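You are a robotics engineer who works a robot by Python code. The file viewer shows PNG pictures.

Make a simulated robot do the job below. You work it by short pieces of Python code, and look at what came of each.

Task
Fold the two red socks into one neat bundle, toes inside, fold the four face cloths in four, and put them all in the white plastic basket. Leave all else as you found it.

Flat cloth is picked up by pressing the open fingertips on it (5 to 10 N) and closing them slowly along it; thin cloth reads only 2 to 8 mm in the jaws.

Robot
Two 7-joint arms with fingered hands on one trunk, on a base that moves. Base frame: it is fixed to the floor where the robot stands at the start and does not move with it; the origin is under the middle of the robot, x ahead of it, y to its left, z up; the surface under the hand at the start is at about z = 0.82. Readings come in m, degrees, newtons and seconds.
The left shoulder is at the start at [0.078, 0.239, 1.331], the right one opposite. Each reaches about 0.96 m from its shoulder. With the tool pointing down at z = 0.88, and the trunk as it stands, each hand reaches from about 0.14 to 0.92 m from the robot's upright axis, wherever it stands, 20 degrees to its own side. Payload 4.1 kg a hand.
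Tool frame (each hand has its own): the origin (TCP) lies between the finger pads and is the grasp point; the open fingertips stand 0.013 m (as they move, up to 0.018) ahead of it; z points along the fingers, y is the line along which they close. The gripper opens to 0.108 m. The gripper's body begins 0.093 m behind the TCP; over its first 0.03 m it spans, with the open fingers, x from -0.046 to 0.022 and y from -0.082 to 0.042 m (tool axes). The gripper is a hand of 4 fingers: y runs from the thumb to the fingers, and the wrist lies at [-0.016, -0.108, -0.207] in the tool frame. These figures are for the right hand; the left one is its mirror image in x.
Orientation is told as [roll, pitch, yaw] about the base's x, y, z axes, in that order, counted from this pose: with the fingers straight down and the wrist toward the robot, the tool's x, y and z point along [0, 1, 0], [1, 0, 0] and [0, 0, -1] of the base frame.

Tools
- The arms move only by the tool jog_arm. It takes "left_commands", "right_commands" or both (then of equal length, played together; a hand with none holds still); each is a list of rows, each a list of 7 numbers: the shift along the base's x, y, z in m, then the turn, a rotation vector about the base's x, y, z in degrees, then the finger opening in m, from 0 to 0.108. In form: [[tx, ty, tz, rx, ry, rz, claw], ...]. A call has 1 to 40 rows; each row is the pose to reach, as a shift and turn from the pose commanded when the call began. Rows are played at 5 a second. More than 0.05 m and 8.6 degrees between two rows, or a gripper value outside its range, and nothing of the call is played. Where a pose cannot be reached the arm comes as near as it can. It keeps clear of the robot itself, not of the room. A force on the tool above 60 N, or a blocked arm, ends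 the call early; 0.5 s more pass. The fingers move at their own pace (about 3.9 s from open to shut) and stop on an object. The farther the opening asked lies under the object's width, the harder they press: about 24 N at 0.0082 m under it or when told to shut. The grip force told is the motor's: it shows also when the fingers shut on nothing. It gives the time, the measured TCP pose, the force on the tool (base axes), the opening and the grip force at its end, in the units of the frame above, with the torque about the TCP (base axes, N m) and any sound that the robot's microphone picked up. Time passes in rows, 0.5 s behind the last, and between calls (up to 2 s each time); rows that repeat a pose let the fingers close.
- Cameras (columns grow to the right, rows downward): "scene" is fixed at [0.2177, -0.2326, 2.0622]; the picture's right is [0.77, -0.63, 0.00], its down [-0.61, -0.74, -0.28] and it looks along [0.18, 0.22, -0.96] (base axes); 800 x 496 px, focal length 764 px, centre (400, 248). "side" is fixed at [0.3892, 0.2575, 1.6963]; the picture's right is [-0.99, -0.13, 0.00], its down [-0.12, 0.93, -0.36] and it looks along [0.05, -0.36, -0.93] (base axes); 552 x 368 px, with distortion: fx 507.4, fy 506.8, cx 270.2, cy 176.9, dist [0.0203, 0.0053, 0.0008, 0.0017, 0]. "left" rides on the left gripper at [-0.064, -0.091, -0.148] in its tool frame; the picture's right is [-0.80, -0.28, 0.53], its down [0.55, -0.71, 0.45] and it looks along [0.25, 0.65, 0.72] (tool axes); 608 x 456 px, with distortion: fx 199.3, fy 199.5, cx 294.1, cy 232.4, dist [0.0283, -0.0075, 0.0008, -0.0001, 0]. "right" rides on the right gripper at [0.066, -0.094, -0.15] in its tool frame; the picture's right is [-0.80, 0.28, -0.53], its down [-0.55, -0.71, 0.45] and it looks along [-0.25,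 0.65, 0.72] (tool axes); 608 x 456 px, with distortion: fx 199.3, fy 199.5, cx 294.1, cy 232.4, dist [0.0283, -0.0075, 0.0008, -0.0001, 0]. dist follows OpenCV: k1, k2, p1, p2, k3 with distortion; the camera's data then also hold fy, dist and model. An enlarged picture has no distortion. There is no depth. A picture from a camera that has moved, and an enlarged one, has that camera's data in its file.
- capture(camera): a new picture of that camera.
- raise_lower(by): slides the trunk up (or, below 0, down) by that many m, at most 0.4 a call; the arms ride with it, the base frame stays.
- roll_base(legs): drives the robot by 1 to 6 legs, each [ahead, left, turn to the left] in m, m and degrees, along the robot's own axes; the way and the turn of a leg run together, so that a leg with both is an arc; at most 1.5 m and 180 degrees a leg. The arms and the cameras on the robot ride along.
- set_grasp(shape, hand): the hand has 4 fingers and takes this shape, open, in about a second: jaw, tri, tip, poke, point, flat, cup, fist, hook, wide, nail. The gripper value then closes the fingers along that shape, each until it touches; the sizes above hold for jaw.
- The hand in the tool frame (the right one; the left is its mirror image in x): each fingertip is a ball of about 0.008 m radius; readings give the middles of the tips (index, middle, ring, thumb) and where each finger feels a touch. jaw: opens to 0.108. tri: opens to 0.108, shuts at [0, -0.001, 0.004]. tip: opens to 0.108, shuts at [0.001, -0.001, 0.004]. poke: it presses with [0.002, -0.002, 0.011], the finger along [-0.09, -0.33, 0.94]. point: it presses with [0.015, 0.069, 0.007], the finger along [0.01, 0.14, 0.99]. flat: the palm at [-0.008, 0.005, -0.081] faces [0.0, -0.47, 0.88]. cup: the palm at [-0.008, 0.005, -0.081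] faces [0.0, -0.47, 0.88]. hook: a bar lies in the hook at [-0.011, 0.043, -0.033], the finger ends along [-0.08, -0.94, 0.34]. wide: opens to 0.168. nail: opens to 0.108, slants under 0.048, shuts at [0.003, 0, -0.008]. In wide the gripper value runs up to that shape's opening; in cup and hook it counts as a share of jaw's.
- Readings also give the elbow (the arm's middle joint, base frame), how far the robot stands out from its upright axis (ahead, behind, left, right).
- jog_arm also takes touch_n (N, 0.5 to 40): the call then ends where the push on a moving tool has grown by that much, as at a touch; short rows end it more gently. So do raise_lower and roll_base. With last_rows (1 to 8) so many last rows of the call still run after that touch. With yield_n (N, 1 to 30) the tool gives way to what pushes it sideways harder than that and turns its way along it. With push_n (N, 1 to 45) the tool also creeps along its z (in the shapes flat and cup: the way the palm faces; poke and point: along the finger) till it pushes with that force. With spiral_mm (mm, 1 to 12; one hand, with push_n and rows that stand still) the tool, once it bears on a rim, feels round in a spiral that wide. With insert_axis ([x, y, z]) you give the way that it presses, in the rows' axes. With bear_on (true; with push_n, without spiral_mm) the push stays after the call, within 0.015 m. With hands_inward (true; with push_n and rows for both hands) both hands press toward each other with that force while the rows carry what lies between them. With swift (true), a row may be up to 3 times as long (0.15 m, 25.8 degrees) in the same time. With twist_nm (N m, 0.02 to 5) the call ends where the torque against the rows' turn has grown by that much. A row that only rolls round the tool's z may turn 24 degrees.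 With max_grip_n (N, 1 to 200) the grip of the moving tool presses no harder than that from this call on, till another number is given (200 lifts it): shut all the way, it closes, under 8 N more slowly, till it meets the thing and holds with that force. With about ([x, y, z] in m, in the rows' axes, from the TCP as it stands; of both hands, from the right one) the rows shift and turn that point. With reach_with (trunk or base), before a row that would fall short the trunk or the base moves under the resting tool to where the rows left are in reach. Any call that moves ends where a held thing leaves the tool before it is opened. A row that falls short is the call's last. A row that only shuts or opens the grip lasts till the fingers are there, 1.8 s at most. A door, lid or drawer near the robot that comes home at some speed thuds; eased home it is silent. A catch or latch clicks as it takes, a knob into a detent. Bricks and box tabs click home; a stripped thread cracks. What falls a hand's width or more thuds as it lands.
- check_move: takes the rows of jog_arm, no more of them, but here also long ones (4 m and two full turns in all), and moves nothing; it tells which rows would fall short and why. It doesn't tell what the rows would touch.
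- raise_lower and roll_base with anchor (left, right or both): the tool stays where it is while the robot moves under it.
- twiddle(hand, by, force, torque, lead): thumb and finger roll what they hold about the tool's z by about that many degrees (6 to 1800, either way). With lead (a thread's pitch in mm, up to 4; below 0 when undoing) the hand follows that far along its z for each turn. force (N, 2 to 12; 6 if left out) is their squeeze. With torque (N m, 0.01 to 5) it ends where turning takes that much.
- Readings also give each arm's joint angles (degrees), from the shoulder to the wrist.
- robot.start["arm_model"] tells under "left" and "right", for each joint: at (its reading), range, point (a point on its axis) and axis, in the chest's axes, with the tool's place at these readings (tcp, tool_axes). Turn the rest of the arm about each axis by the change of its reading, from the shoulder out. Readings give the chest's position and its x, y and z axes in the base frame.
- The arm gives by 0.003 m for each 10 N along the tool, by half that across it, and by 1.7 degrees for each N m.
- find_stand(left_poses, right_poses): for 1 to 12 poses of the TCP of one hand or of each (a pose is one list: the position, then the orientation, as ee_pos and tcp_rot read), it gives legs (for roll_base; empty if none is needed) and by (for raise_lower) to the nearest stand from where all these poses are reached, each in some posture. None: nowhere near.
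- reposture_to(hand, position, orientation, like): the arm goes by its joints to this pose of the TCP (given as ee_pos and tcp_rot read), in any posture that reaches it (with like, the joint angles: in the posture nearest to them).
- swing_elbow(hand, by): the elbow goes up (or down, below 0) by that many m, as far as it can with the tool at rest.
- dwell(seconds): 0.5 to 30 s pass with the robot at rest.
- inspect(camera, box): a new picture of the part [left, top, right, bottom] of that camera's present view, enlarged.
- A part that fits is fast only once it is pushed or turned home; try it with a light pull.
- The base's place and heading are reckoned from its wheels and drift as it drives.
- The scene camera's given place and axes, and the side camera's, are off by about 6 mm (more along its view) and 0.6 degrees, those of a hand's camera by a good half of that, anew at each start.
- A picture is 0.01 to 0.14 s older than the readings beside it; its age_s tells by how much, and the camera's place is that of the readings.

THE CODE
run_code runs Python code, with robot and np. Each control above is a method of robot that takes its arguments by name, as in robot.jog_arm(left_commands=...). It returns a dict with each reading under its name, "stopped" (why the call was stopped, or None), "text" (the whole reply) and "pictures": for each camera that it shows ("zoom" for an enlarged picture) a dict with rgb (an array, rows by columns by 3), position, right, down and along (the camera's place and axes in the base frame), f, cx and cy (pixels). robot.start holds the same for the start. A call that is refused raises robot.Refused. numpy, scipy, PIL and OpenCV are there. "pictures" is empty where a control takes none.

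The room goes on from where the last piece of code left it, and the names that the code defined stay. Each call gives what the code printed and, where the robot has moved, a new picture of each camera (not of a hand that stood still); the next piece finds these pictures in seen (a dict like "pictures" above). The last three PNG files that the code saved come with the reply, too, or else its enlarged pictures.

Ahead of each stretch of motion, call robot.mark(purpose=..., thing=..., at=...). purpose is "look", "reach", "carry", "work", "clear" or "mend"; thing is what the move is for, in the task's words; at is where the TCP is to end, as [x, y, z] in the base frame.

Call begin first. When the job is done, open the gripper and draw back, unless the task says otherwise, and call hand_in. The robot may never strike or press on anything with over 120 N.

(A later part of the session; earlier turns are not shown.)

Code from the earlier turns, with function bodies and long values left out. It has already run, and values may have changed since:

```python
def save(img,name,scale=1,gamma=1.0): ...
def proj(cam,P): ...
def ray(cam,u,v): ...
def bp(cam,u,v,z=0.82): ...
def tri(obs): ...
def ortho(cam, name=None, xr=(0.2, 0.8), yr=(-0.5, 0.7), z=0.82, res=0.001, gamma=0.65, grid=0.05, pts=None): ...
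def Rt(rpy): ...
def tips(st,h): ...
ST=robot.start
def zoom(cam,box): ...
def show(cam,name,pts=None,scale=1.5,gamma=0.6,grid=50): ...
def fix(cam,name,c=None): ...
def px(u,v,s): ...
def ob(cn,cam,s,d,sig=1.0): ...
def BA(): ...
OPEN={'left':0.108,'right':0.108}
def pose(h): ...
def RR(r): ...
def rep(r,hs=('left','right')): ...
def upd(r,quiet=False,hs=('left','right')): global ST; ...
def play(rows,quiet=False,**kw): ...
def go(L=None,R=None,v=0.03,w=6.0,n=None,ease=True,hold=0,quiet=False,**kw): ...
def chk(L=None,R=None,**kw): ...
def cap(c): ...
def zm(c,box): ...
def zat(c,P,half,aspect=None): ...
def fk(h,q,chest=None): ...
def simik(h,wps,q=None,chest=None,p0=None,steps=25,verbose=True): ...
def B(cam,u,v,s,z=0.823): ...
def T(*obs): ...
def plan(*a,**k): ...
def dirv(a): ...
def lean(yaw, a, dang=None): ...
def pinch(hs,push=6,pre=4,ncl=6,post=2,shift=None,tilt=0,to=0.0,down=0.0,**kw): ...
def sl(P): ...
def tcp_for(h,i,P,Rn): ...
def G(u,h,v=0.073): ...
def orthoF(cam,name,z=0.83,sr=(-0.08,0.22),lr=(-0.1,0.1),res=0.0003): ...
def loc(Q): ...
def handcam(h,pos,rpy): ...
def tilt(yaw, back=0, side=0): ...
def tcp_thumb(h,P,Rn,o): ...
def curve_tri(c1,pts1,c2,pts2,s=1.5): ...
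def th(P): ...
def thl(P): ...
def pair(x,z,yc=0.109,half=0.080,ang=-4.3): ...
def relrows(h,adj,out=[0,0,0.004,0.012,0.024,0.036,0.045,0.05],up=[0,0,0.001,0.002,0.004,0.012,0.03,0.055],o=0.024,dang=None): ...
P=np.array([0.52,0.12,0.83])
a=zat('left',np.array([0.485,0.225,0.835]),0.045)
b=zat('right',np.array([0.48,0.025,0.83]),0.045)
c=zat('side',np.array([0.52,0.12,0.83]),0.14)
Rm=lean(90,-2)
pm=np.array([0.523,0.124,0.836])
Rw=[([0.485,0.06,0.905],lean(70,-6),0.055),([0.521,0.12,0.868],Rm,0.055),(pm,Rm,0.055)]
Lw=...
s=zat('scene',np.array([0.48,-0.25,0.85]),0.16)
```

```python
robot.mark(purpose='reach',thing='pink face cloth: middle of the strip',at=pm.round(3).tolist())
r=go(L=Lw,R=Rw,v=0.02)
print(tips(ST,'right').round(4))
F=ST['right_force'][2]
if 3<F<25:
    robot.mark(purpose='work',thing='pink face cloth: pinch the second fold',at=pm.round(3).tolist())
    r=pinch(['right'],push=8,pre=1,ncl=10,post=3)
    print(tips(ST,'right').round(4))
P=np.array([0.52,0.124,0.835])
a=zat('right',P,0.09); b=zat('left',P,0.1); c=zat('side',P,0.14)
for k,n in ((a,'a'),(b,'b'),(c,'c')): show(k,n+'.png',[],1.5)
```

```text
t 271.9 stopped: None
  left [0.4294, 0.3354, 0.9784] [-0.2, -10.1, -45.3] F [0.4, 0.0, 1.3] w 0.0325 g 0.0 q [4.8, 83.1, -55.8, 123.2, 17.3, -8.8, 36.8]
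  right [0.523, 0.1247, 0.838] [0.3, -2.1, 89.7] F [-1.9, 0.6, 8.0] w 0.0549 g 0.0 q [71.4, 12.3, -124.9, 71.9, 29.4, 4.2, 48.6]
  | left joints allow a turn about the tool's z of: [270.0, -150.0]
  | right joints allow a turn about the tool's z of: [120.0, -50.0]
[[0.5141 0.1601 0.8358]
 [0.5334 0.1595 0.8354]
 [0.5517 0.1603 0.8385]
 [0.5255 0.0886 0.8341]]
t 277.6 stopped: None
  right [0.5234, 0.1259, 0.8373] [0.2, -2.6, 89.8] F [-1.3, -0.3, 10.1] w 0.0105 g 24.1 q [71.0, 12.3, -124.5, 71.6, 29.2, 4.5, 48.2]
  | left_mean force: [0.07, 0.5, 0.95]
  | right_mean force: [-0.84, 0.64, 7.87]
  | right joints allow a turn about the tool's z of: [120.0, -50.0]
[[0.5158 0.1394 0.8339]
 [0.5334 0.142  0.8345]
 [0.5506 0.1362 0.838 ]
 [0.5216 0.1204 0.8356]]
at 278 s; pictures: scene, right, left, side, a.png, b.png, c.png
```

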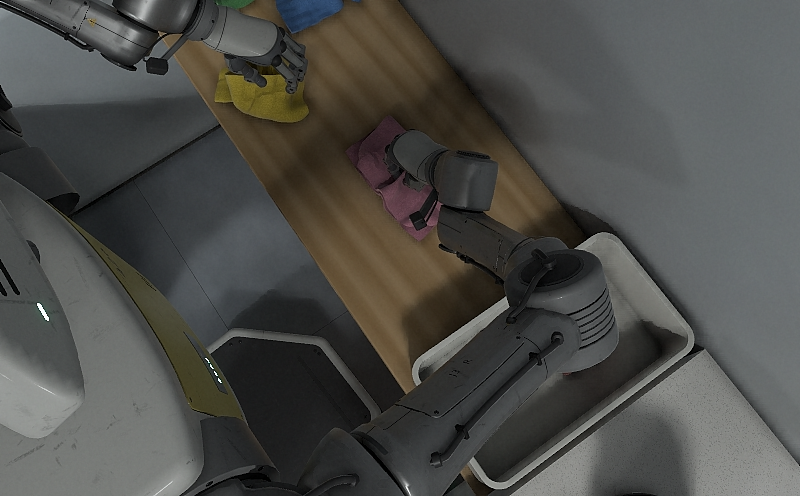

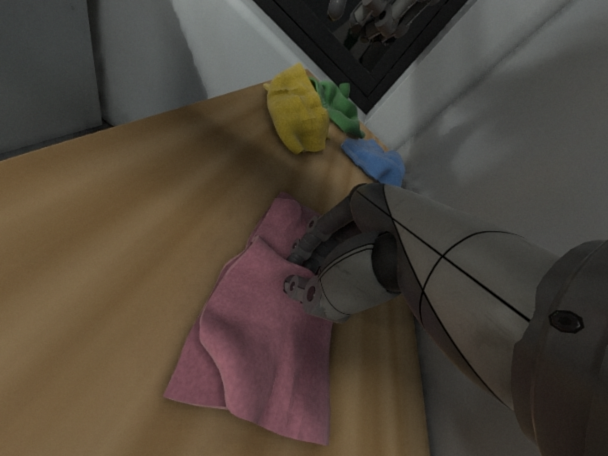

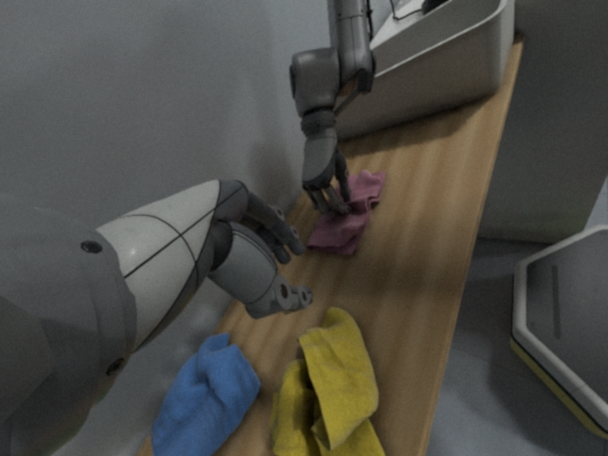

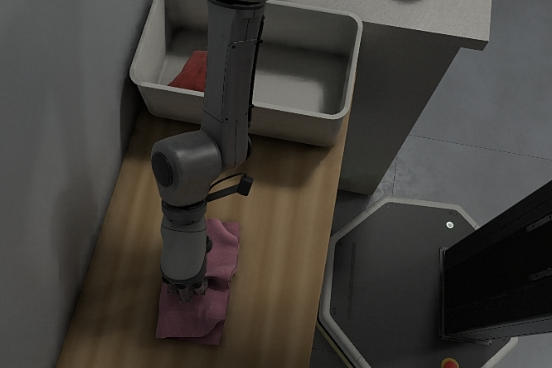

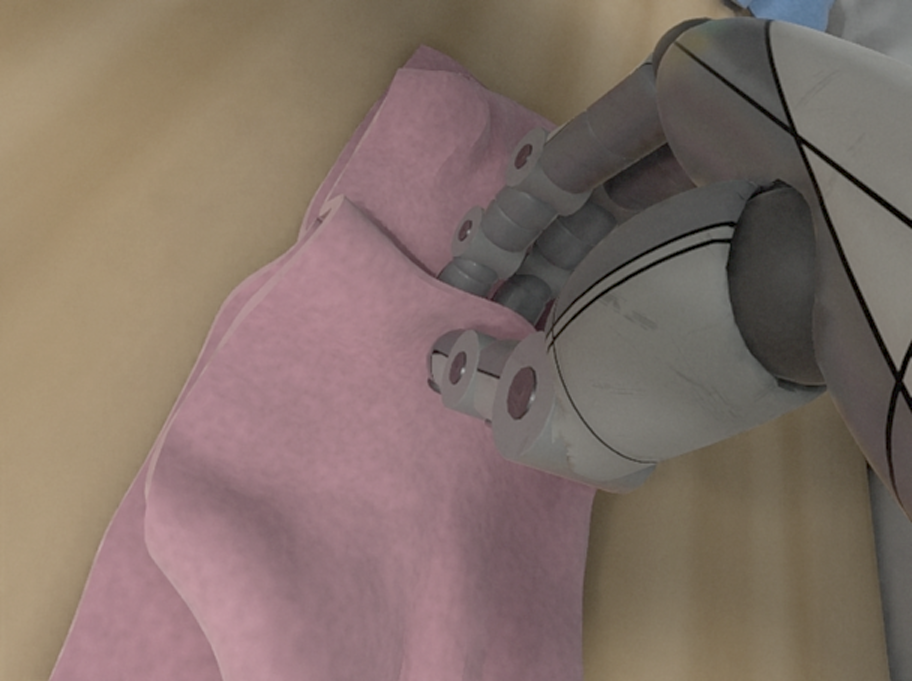

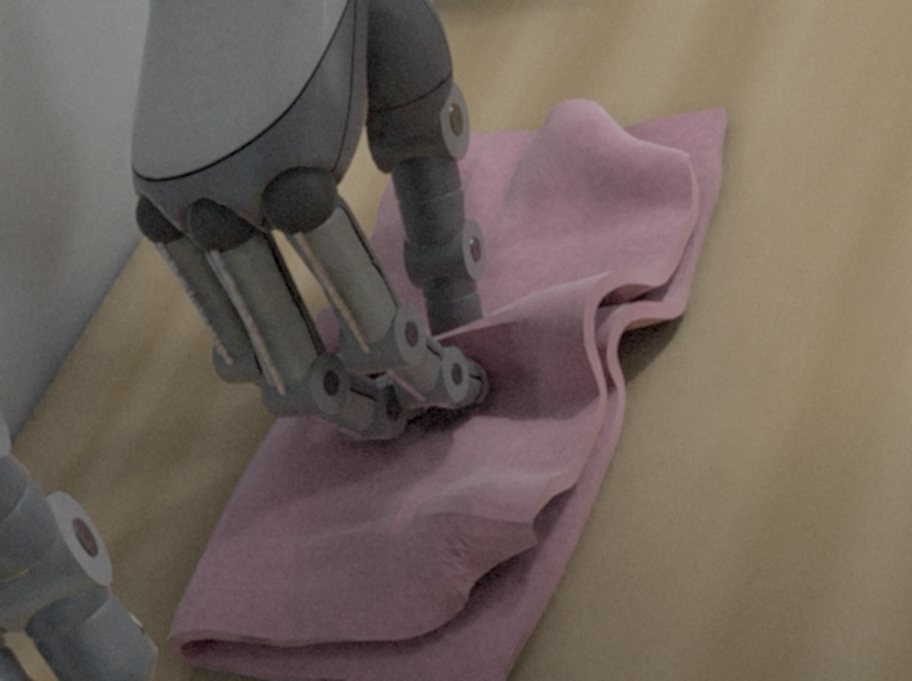

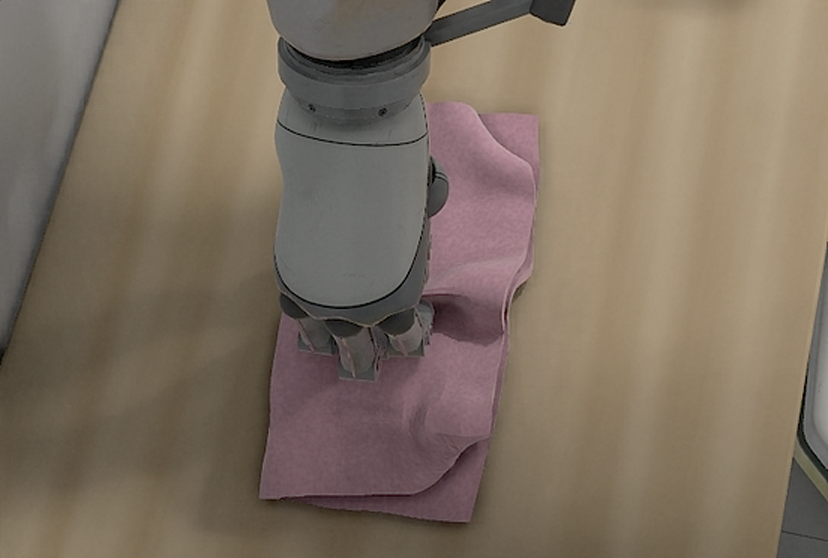

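```python
robot.mark(purpose='work',thing='pink face cloth: second fold, lift by the middle',at=[0.52,0.115,0.99])
r=go(R=[([0.523,0.126,0.90],lean(90,-2),0),([0.52,0.115,0.99],lean(88,0),0)],v=0.018)
P=np.array([0.52,0.115,0.94])
a=zat('right',P,0.1); b=zat('left',P,0.1); c=zat('scene',P,0.1)
for k,n in ((a,'a'),(b,'b'),(c,'c')): show(k,n+'.png',[],1.5)
```

```text
t 280.3 stopped: None
  right [0.5199, 0.1143, 0.9871] [0.1, 0.2, 87.9] F [-0.2, -1.2, 0.1] w 0.0073 g 23.8 q [89.8, 22.6, -123.4, 97.1, 31.7, -4.8, 56.7]
  | right joints allow a turn about the tool's z of: [160.0, -110.0]
at 282 s; pictures: scene, right, side, a.png, b.png, c.png
```

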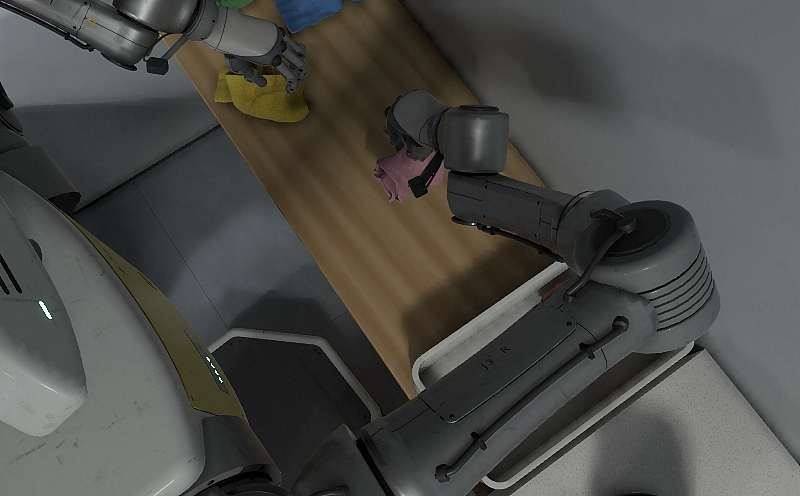

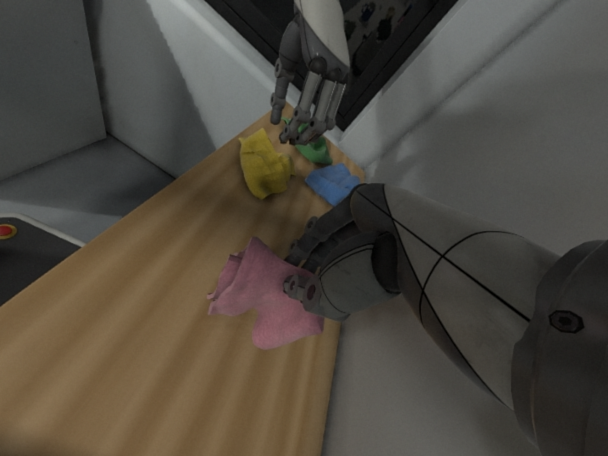

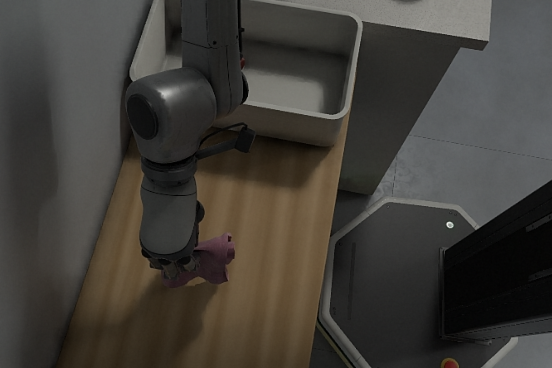

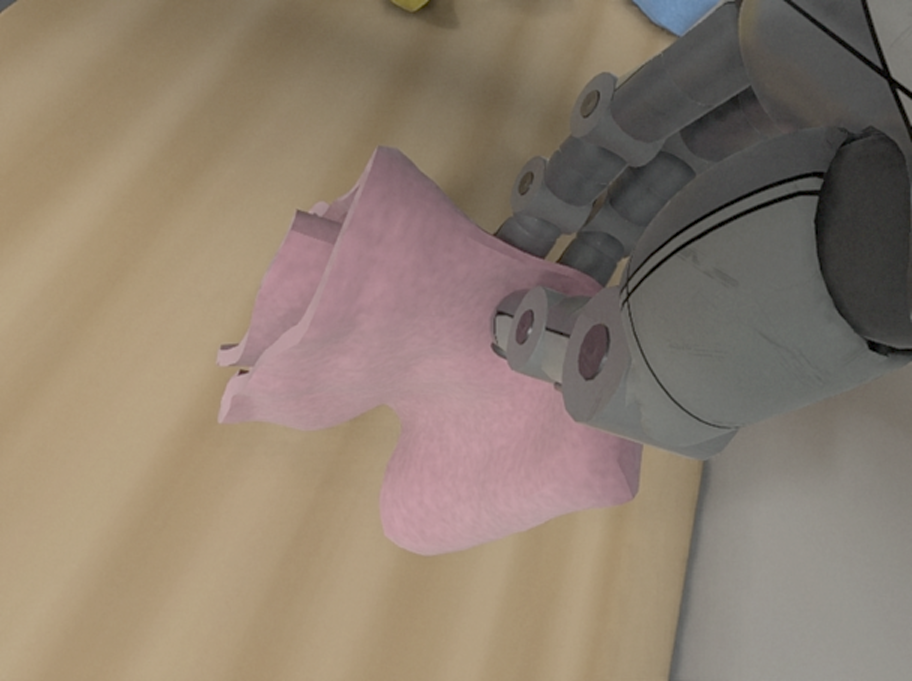

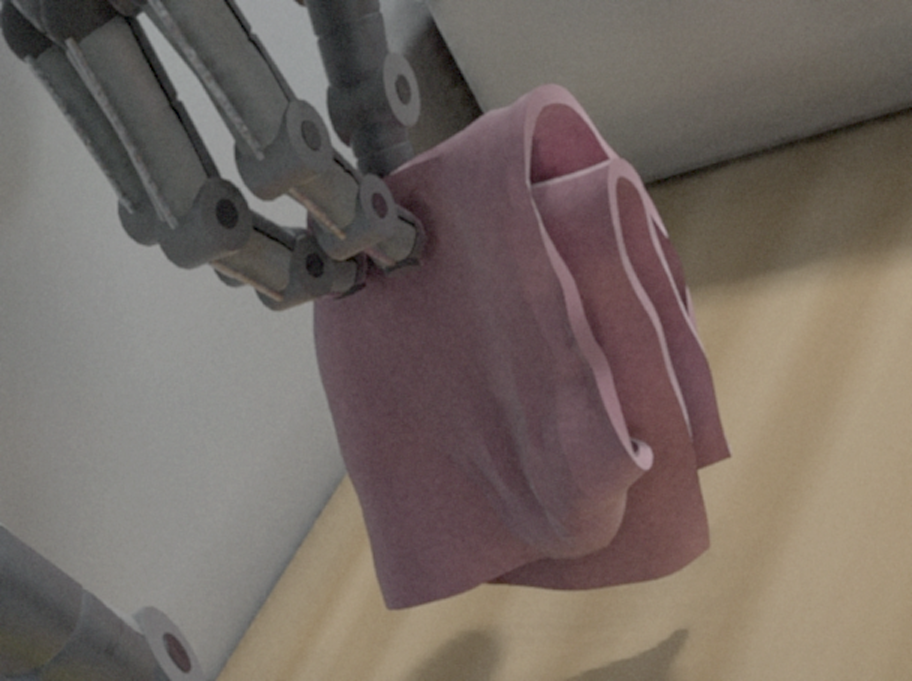

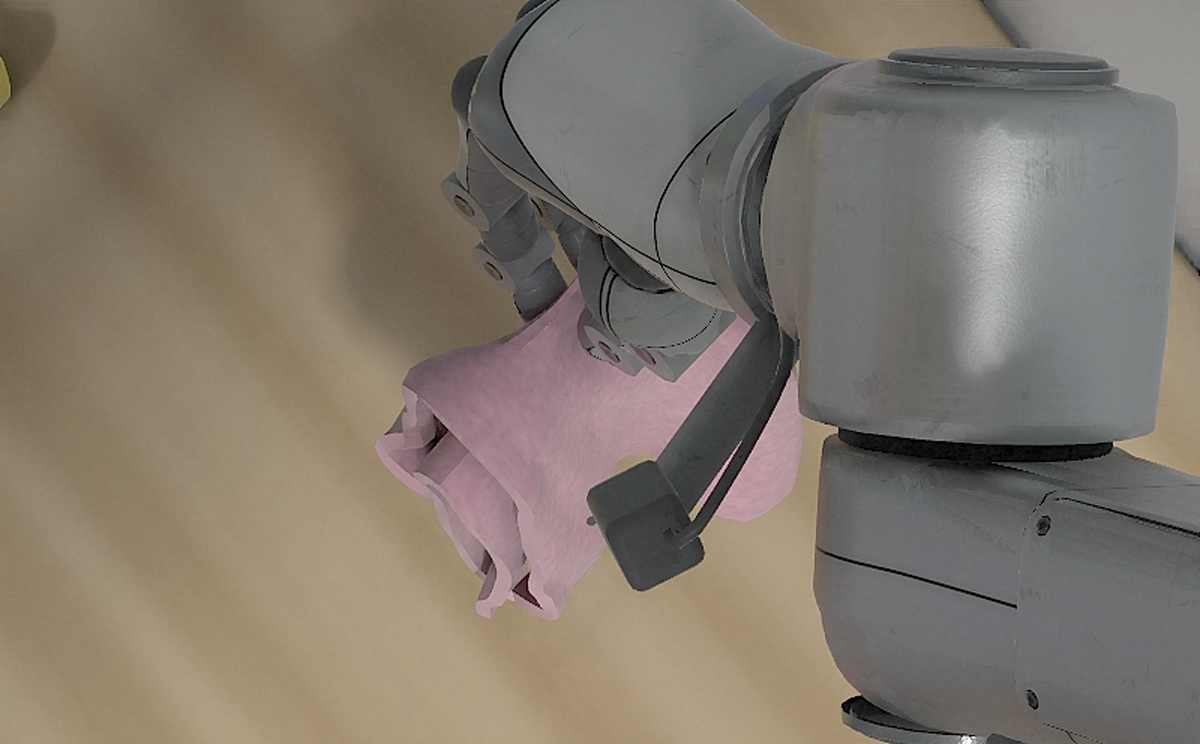

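```python
d=zat('side',P,0.1); show(d,'a.png',[],1.5)
print('outer crest',T((a,383,147,1.5),(b,545,88,1.5),(c,408,372,1.5)))
print('inner crest',T((a,296,212,1.5),(b,622,160,1.5),(c,378,445,1.5)))
print('inner finger-side corner',T((a,220,357,1.5),(b,710,545,1.5),(c,482,612,1.5)))
print('inner thumb-side corner',T((a,220,420,1.5),(b,730,457,1.5),(c,555,615,1.5)))
b2=zat('left',P,0.1); show(b2,'b.png',[],1.5)
print(ST['right_fingertips'])
```

```text
outer crest (array([0.4636, 0.1218, 1.0011]), np.float64(16.5))
inner crest (array([0.4549, 0.1164, 0.975 ]), np.float64(22.9))
inner finger-side corner (array([0.4747, 0.1112, 0.844 ]), np.float64(12.4))
inner thumb-side corner (array([0.4809, 0.0891, 0.8584]), np.float64(10.3))
[[0.0102, 0.0116, 0.0035], [-0.01, 0.015, 0.0044], [-0.0266, 0.0078, 0.0005], [0.0025, -0.0062, 0.0019]]
at 282 s; pictures: a.png, b.png
```

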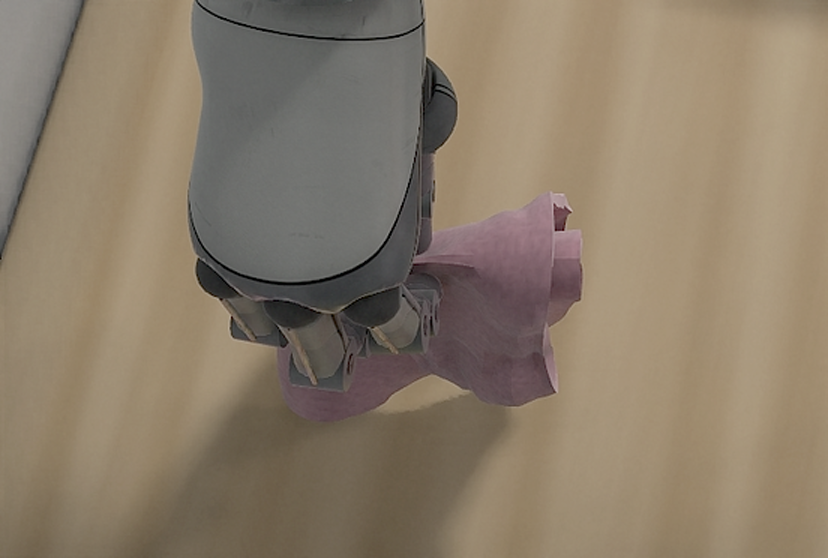

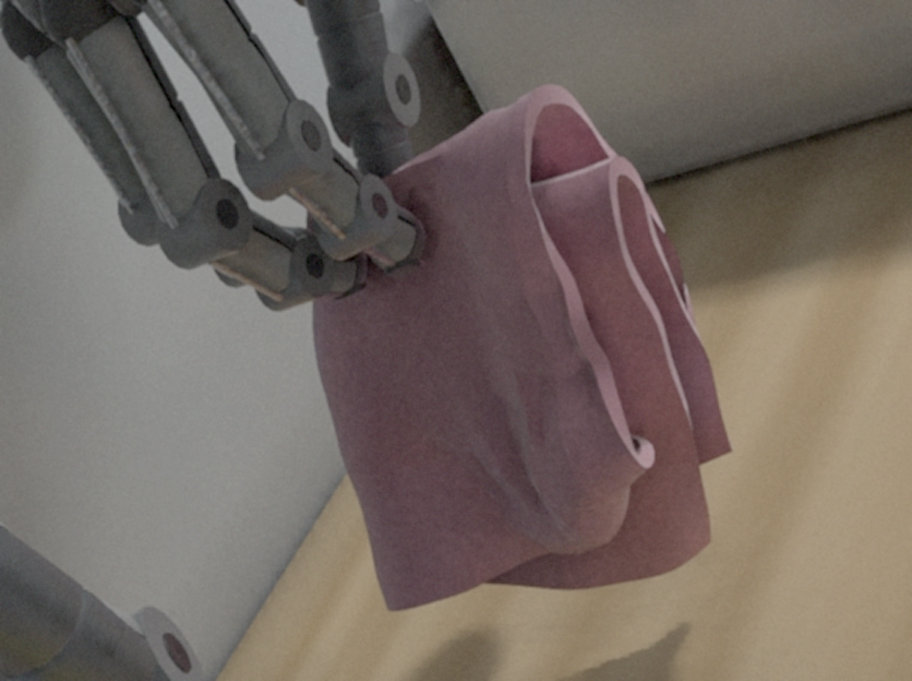

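```python
Rw=[([0.505,0.03,1.10],lean(65,0),0),([0.485,-0.13,1.125],lean(25,4),0),([0.46,-0.24,1.09],lean(0,6),0),([0.385,-0.246,1.015],lean(-4,4),0),([0.36,-0.245,0.985],lean(-4,2),0)]
Rw2=[([0.36,-0.245,0.94],lean(-4,2),0),([0.39,-0.247,0.925],lean(-4,12),0),([0.425,-0.249,0.888],lean(-4,18),0),([0.442,-0.25,0.85],lean(-4,15),0)]
chk(R=Rw+Rw2,v=0.028,w=7)
q=simik('right',[(w[0],w[1]) for w in Rw+Rw2])
```

```text
29 rows
every row is in reach
right fingertips at the last pose, as now bent (base frame): [[0.453, -0.241, 0.843], [0.454, -0.261, 0.842], [0.447, -0.278, 0.847], [0.435, -0.248, 0.849]]
right [0.505 0.03  1.1  ] err 0.000 q [  92.   44. -114.  123.   29.  -28.   72.] elbow [ 0.448 -0.369  1.478] wrist [ 0.474 -0.075  1.307]
right [ 0.485 -0.13   1.125] err 0.000 q [  87.   65. -113.  141.   26.  -55.   95.] elbow [ 0.371 -0.49   1.485] wrist [ 0.407 -0.184  1.339]
right [ 0.46 -0.24  1.09] err 0.005 q [  78.   76. -116.  144.   20.  -64.  110.] elbow [ 0.305 -0.549  1.466] wrist [ 0.377 -0.258  1.306]
right [ 0.385 -0.246  1.015] err 0.009 q [  63.   71. -124.  144.   -4.  -74.  123.] elbow [ 0.302 -0.551  1.392] wrist [ 0.294 -0.258  1.225]
right [ 0.36  -0.245  0.985] err 0.000 q [  57.   68. -127.  143.  -13.  -78.  127.] elbow [ 0.299 -0.547  1.356] wrist [ 0.258 -0.254  1.196]
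right [ 0.36  -0.245  0.94 ] err 0.000 q [  54.   64. -127.  135.  -15.  -76.  129.] elbow [ 0.302 -0.537  1.327] wrist [ 0.258 -0.254  1.151]
right [ 0.39  -0.247  0.925] err 0.000 q [  61.   64. -125.  131.    2.  -63.  125.] elbow [ 0.326 -0.527  1.356] wrist [ 0.326 -0.259  1.15 ]
right [ 0.425 -0.249  0.888] err 0.000 q [  63.   59. -124.  121.   13.  -52.  121.] elbow [ 0.351 -0.505  1.353] wrist [ 0.385 -0.262  1.118]
right [ 0.442 -0.25   0.85 ] err 0.000 q [  59.   56. -123.  113.    8.  -50.  123.] elbow [ 0.349 -0.496  1.32 ] wrist [ 0.39  -0.263  1.078]
at 282 s; pictures: scene, side
```

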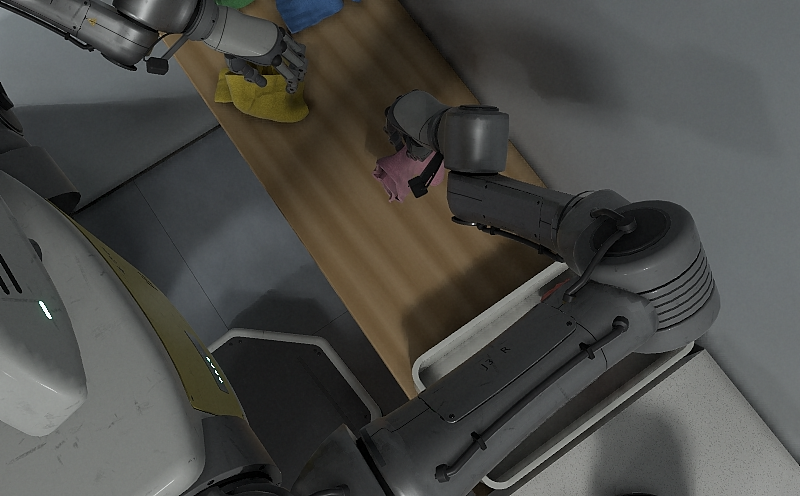

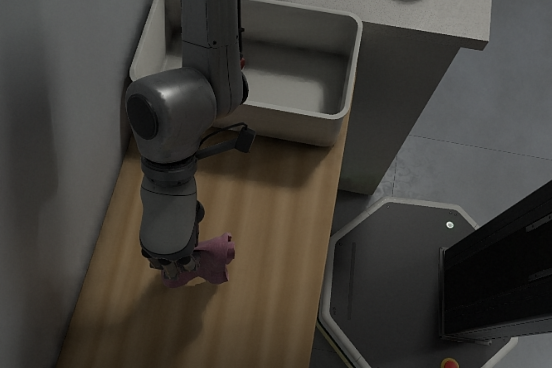

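```python
Rw=[([0.507,0.03,1.10],lean(65,2),0),([0.495,-0.13,1.125],lean(25,8),0),([0.47,-0.24,1.085],lean(0,10),0),([0.395,-0.246,1.01],lean(-4,8),0),([0.362,-0.245,0.982],lean(-4,3),0)]
robot.mark(purpose='carry',thing='pink face cloth to the basket',at=[0.362,-0.245,0.982])
r=go(R=Rw,v=0.027,w=7)
P=np.array([0.36,-0.245,0.91])
a=zat('right',P,0.12); b=zat('side',P,0.14); c=zat('scene',P,0.14)
for k,n in ((a,'a'),(b,'b'),(c,'c')): show(k,n+'.png',[],1.5)
```

```text
t 286.8 stopped: None
  right [0.3617, -0.2458, 0.9817] [-0.3, 3.2, -3.6] F [0.5, -0.3, -0.6] w 0.0063 g 23.5 q [57.0, 67.6, -126.0, 142.5, -11.0, -77.8, 125.3]
  | right joints allow a turn about the tool's z of: [10.0, -350.0]
at 288 s; pictures: scene, right, side, a.png, b.png, c.png
```

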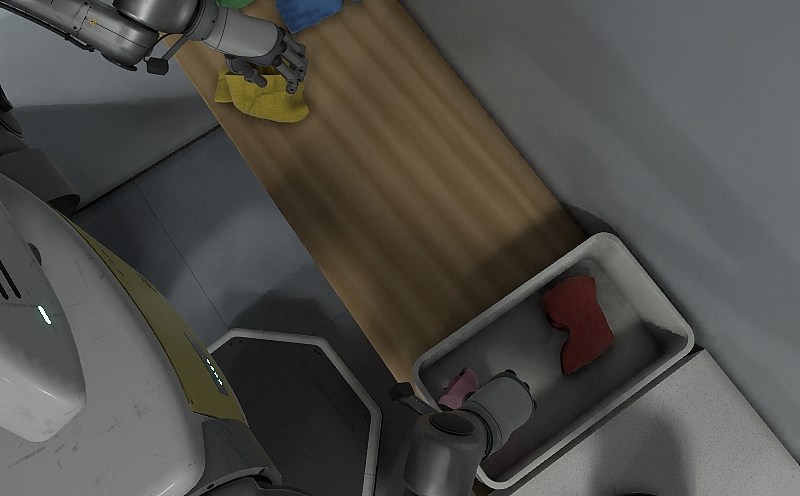

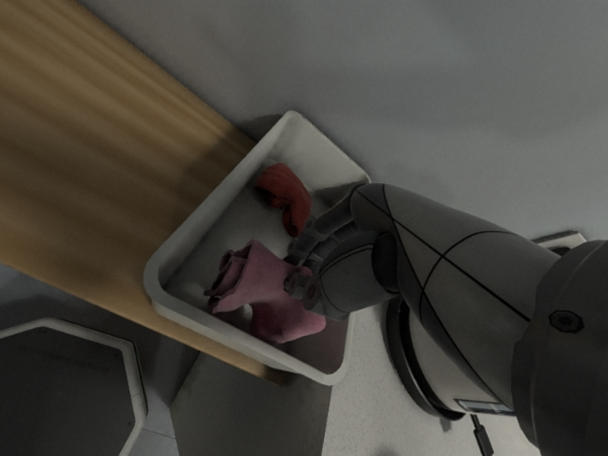

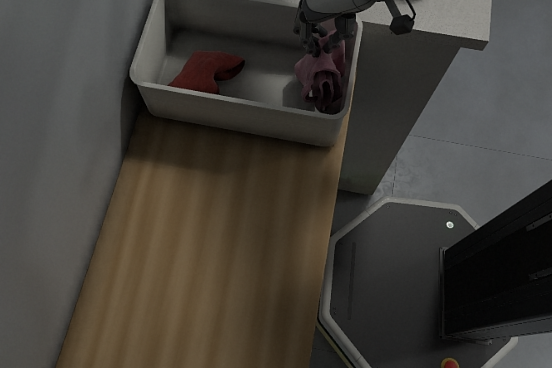

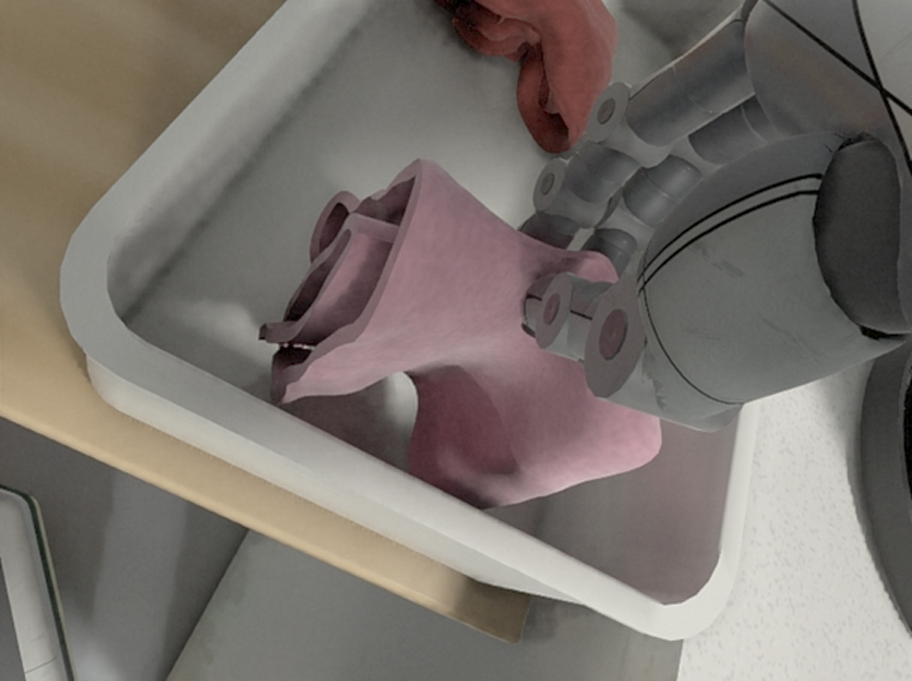

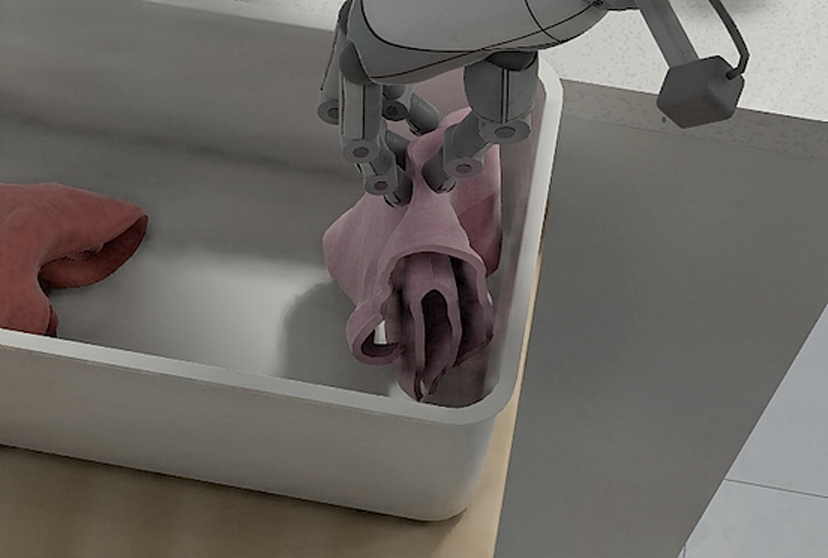

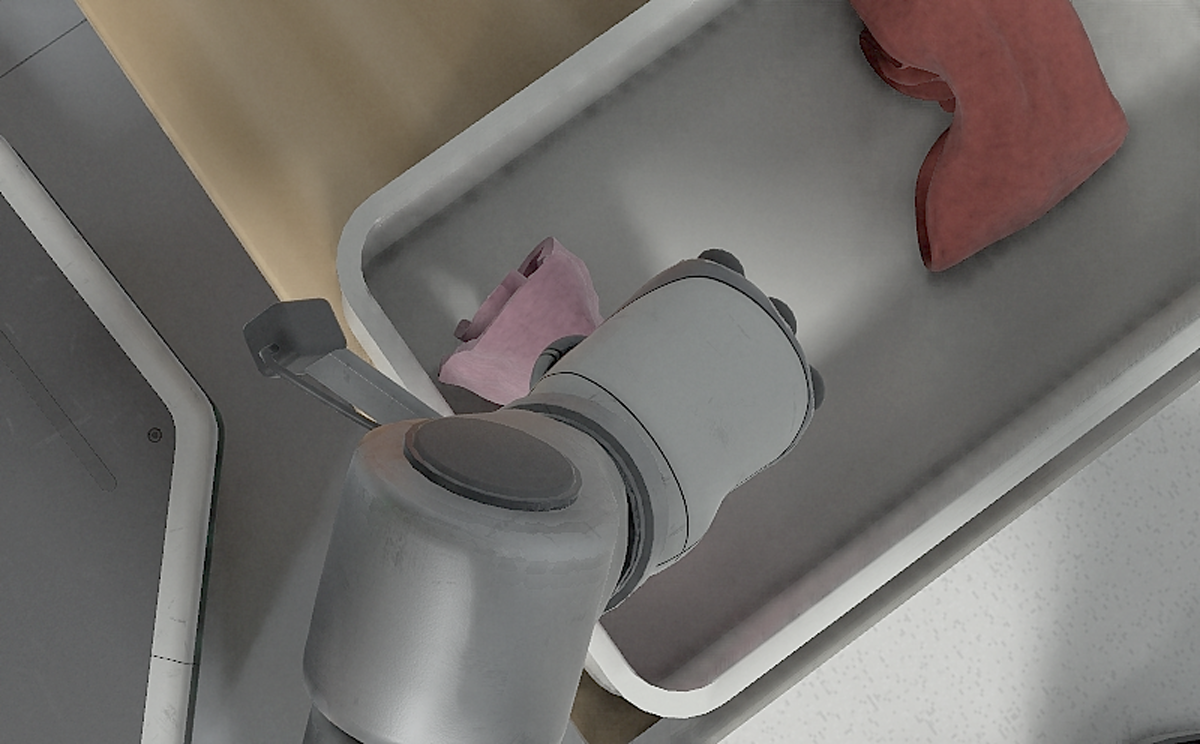

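```python
Rw=[([0.364,-0.245,0.947],lean(-4,4),0),([0.385,-0.246,0.942],lean(-4,20),0),([0.415,-0.248,0.918],lean(-4,30),0)]
robot.mark(purpose='carry',thing='pink face cloth: lay it in the basket',at=[0.442,-0.25,0.85])
r=go(R=Rw,v=0.012,w=4)
P=np.array([0.39,-0.245,0.87])
a=zat('right',P,0.1); b=zat('side',P,0.1)
for k,n in ((a,'a'),(b,'b')): show(k,n+'.png',[],1.5)
```

```text
t 290.6 stopped: None
  right [0.4155, -0.2478, 0.9182] [0.0, 29.9, -4.1] F [0.3, -0.8, -0.1] w 0.0032 g 23.7 q [71.7, 60.3, -125.4, 124.0, 35.0, -46.6, 109.1]
  | right joints allow a turn about the tool's z of: [100.0, -360.0]
at 291 s; pictures: scene, right, side, a.png, b.png
```

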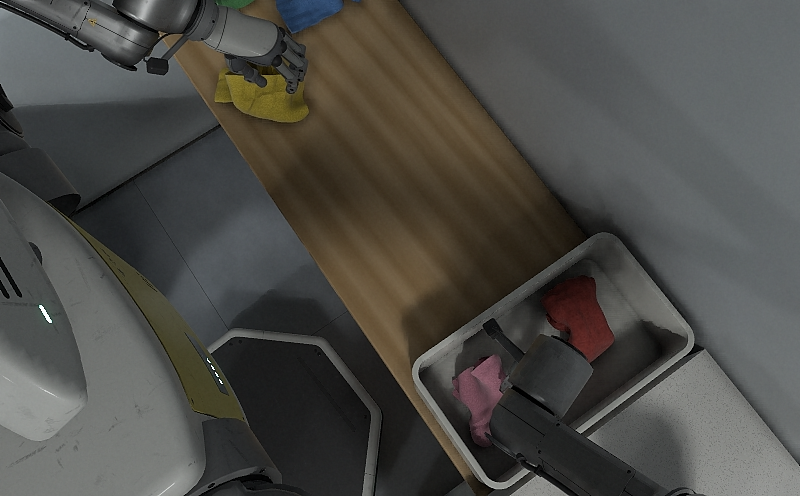

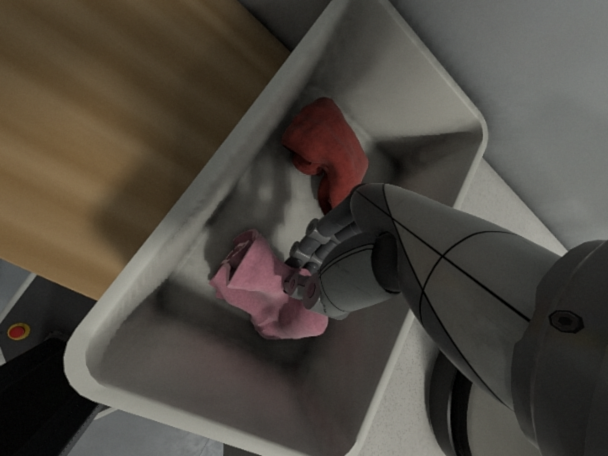

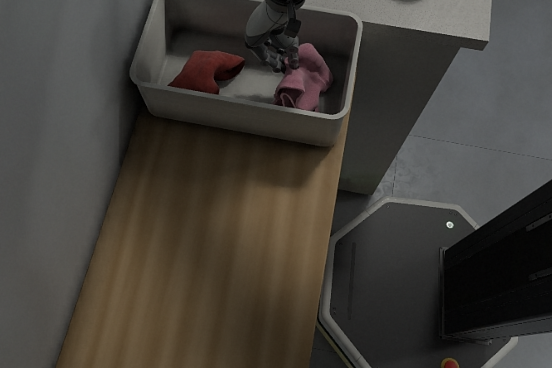

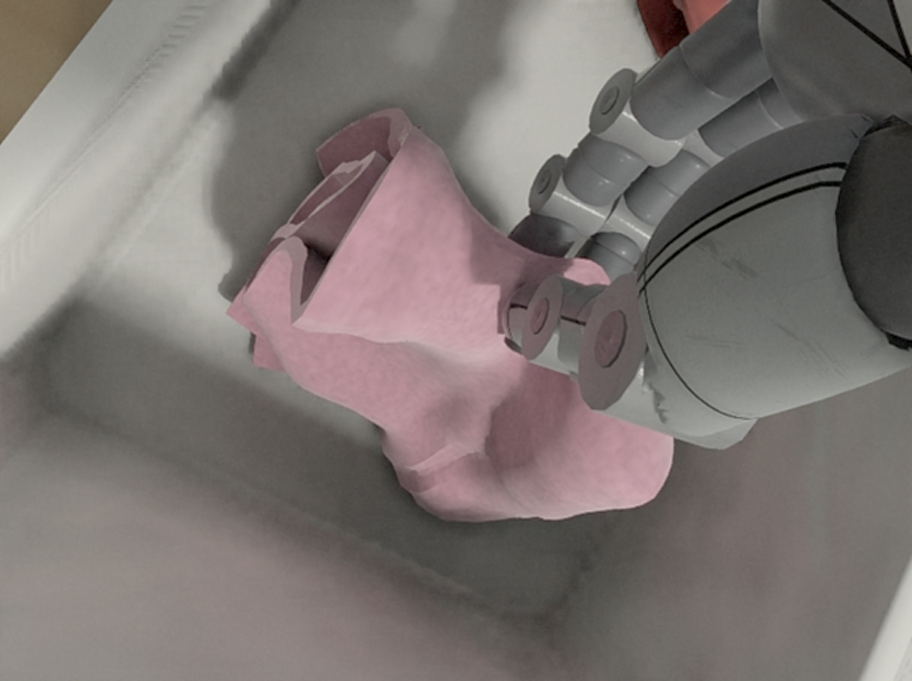

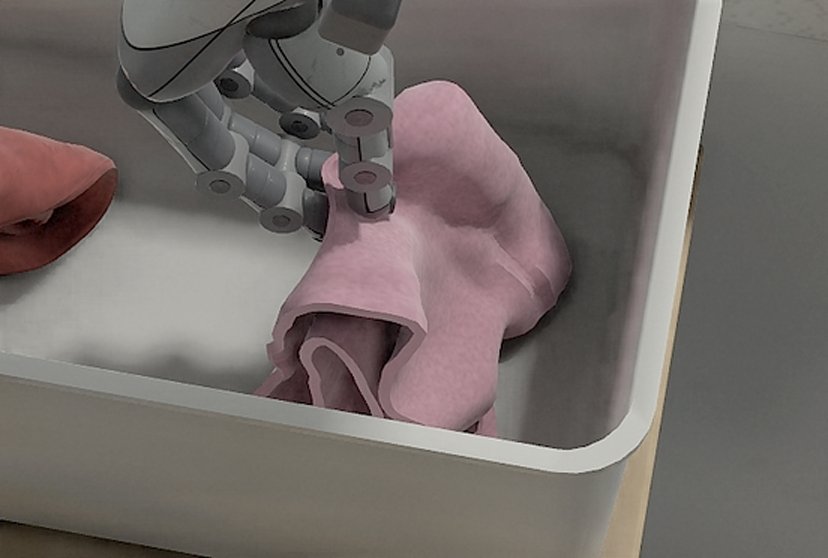

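```python
Rw=[([0.44,-0.2495,0.908],lean(-4,25),0),([0.468,-0.251,0.885],lean(-4,16),0)]
r=go(R=Rw,v=0.012,w=4)
P=np.array([0.42,-0.245,0.86])
a=zat('right',P,0.1); b=zat('side',P,0.1); c=zat('scene',P,0.1)
for k,n in ((a,'a'),(b,'b'),(c,'c')): show(k,n+'.png',[],1.5)
```

```text
t 292.9 stopped: None
  right [0.4677, -0.251, 0.8852] [0.1, 16.2, -4.1] F [0.3, -1.2, 0.8] w 0.0032 g 23.9 q [63.1, 58.5, -120.7, 116.2, 15.7, -50.0, 117.4]
  | right joints allow a turn about the tool's z of: [100.0, -360.0]
at 293 s; pictures: scene, right, side, a.png, b.png, c.png
```

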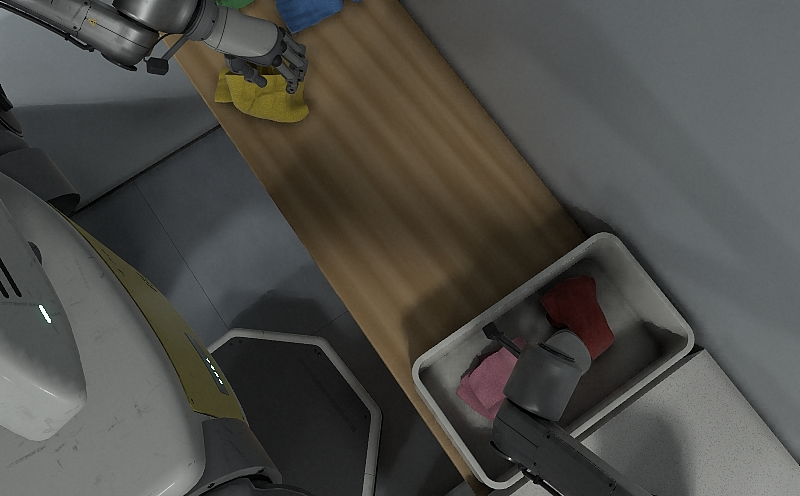

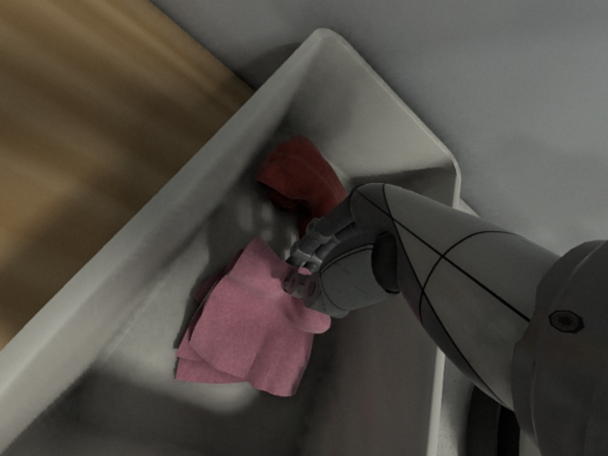

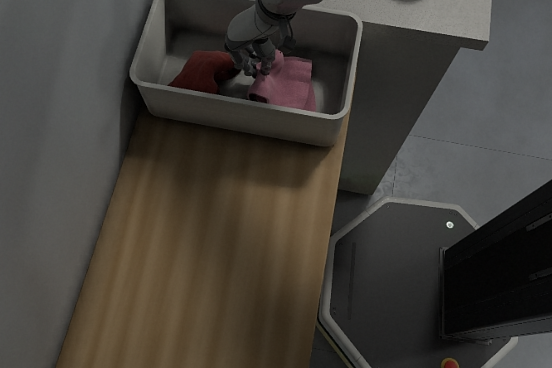

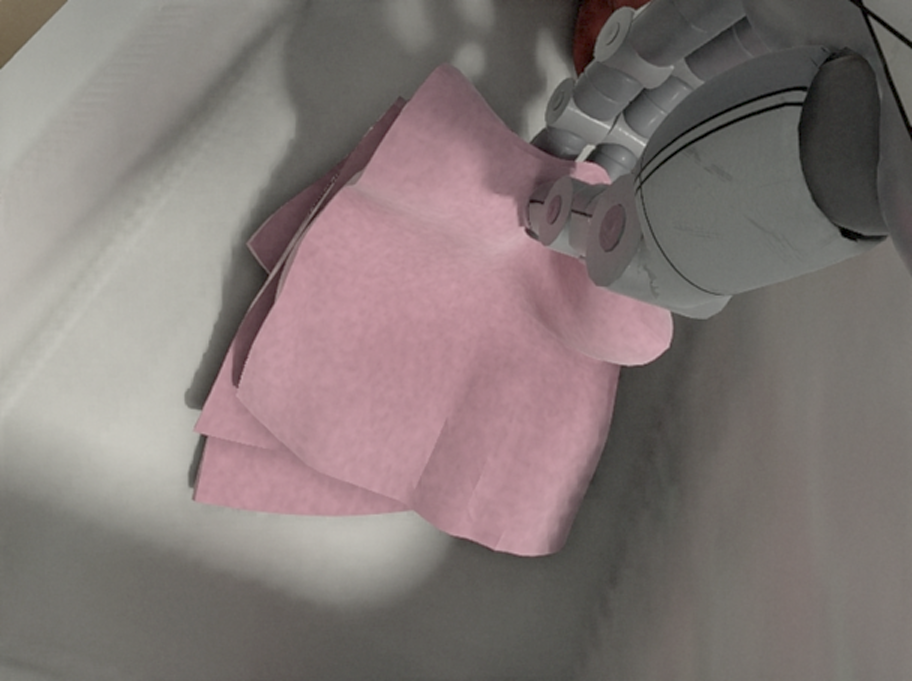

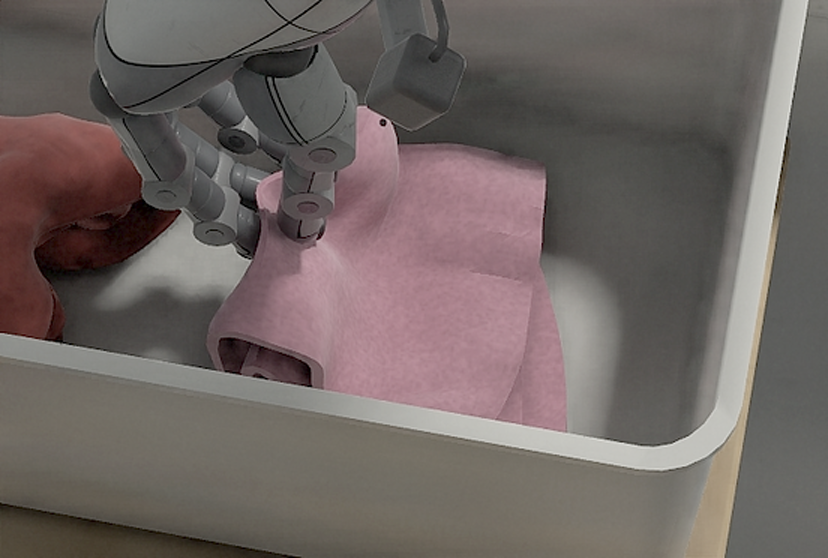

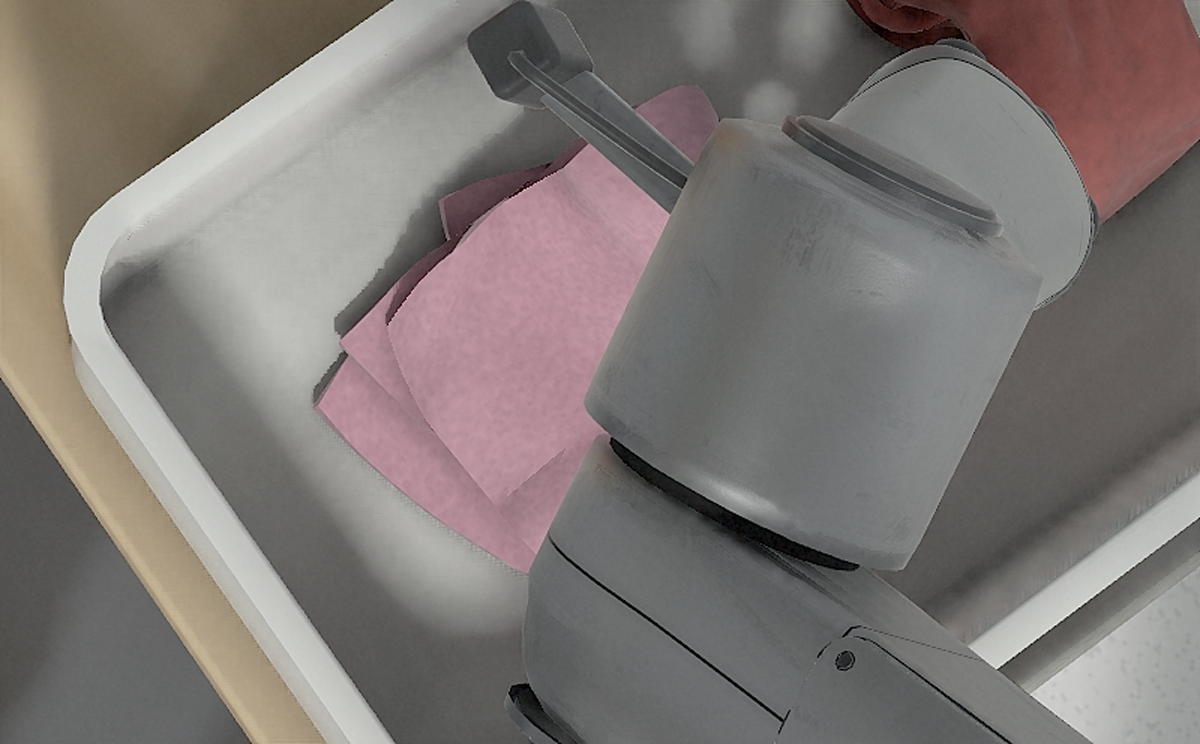

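```python
r=go(R=[([0.478,-0.2515,0.853],lean(-4,3),0)],v=0.012,w=4,quiet=True)
robot.mark(purpose='clear',thing='pink face cloth in the basket',at=[0.50,-0.22,0.99])
Rw=[([0.479,-0.2515,0.853],lean(-4,2),0.022),([0.492,-0.2525,0.858],lean(-4,-8),0.022),([0.506,-0.253,0.872],lean(-4,-12),0.022),([0.51,-0.245,0.93],lean(0,-8),0.022),([0.51,-0.21,1.0],lean(10,-5),0.022)]
rows=plan(None,Rw,0.015,4.0,None,True,0); rows['right'][:,6]=0.022
rows['right']=np.vstack([np.r_[np.zeros(6),0.022][None],rows['right']])
r=play(rows)
P=np.array([0.43,-0.245,0.84])
a=zat('right',P,0.12); b=zat('side',P,0.12); c=zat('scene',P,0.12)
for k,n in ((a,'a'),(b,'b'),(c,'c')): show(k,n+'.png',[],1.5)
```

```text
t 298.9 stopped: None
  right [0.5103, -0.2098, 0.9992] [0.0, -5.5, 9.7] F [-1.4, 0.3, -1.7] w 0.0217 g 0.1 q [65.1, 64.9, -116.4, 127.4, -6.7, -58.5, 115.0]
  | right joints allow a turn about the tool's z of: [90.0, -340.0]
at 299 s; pictures: scene, right, side, a.png, b.png, c.png
```

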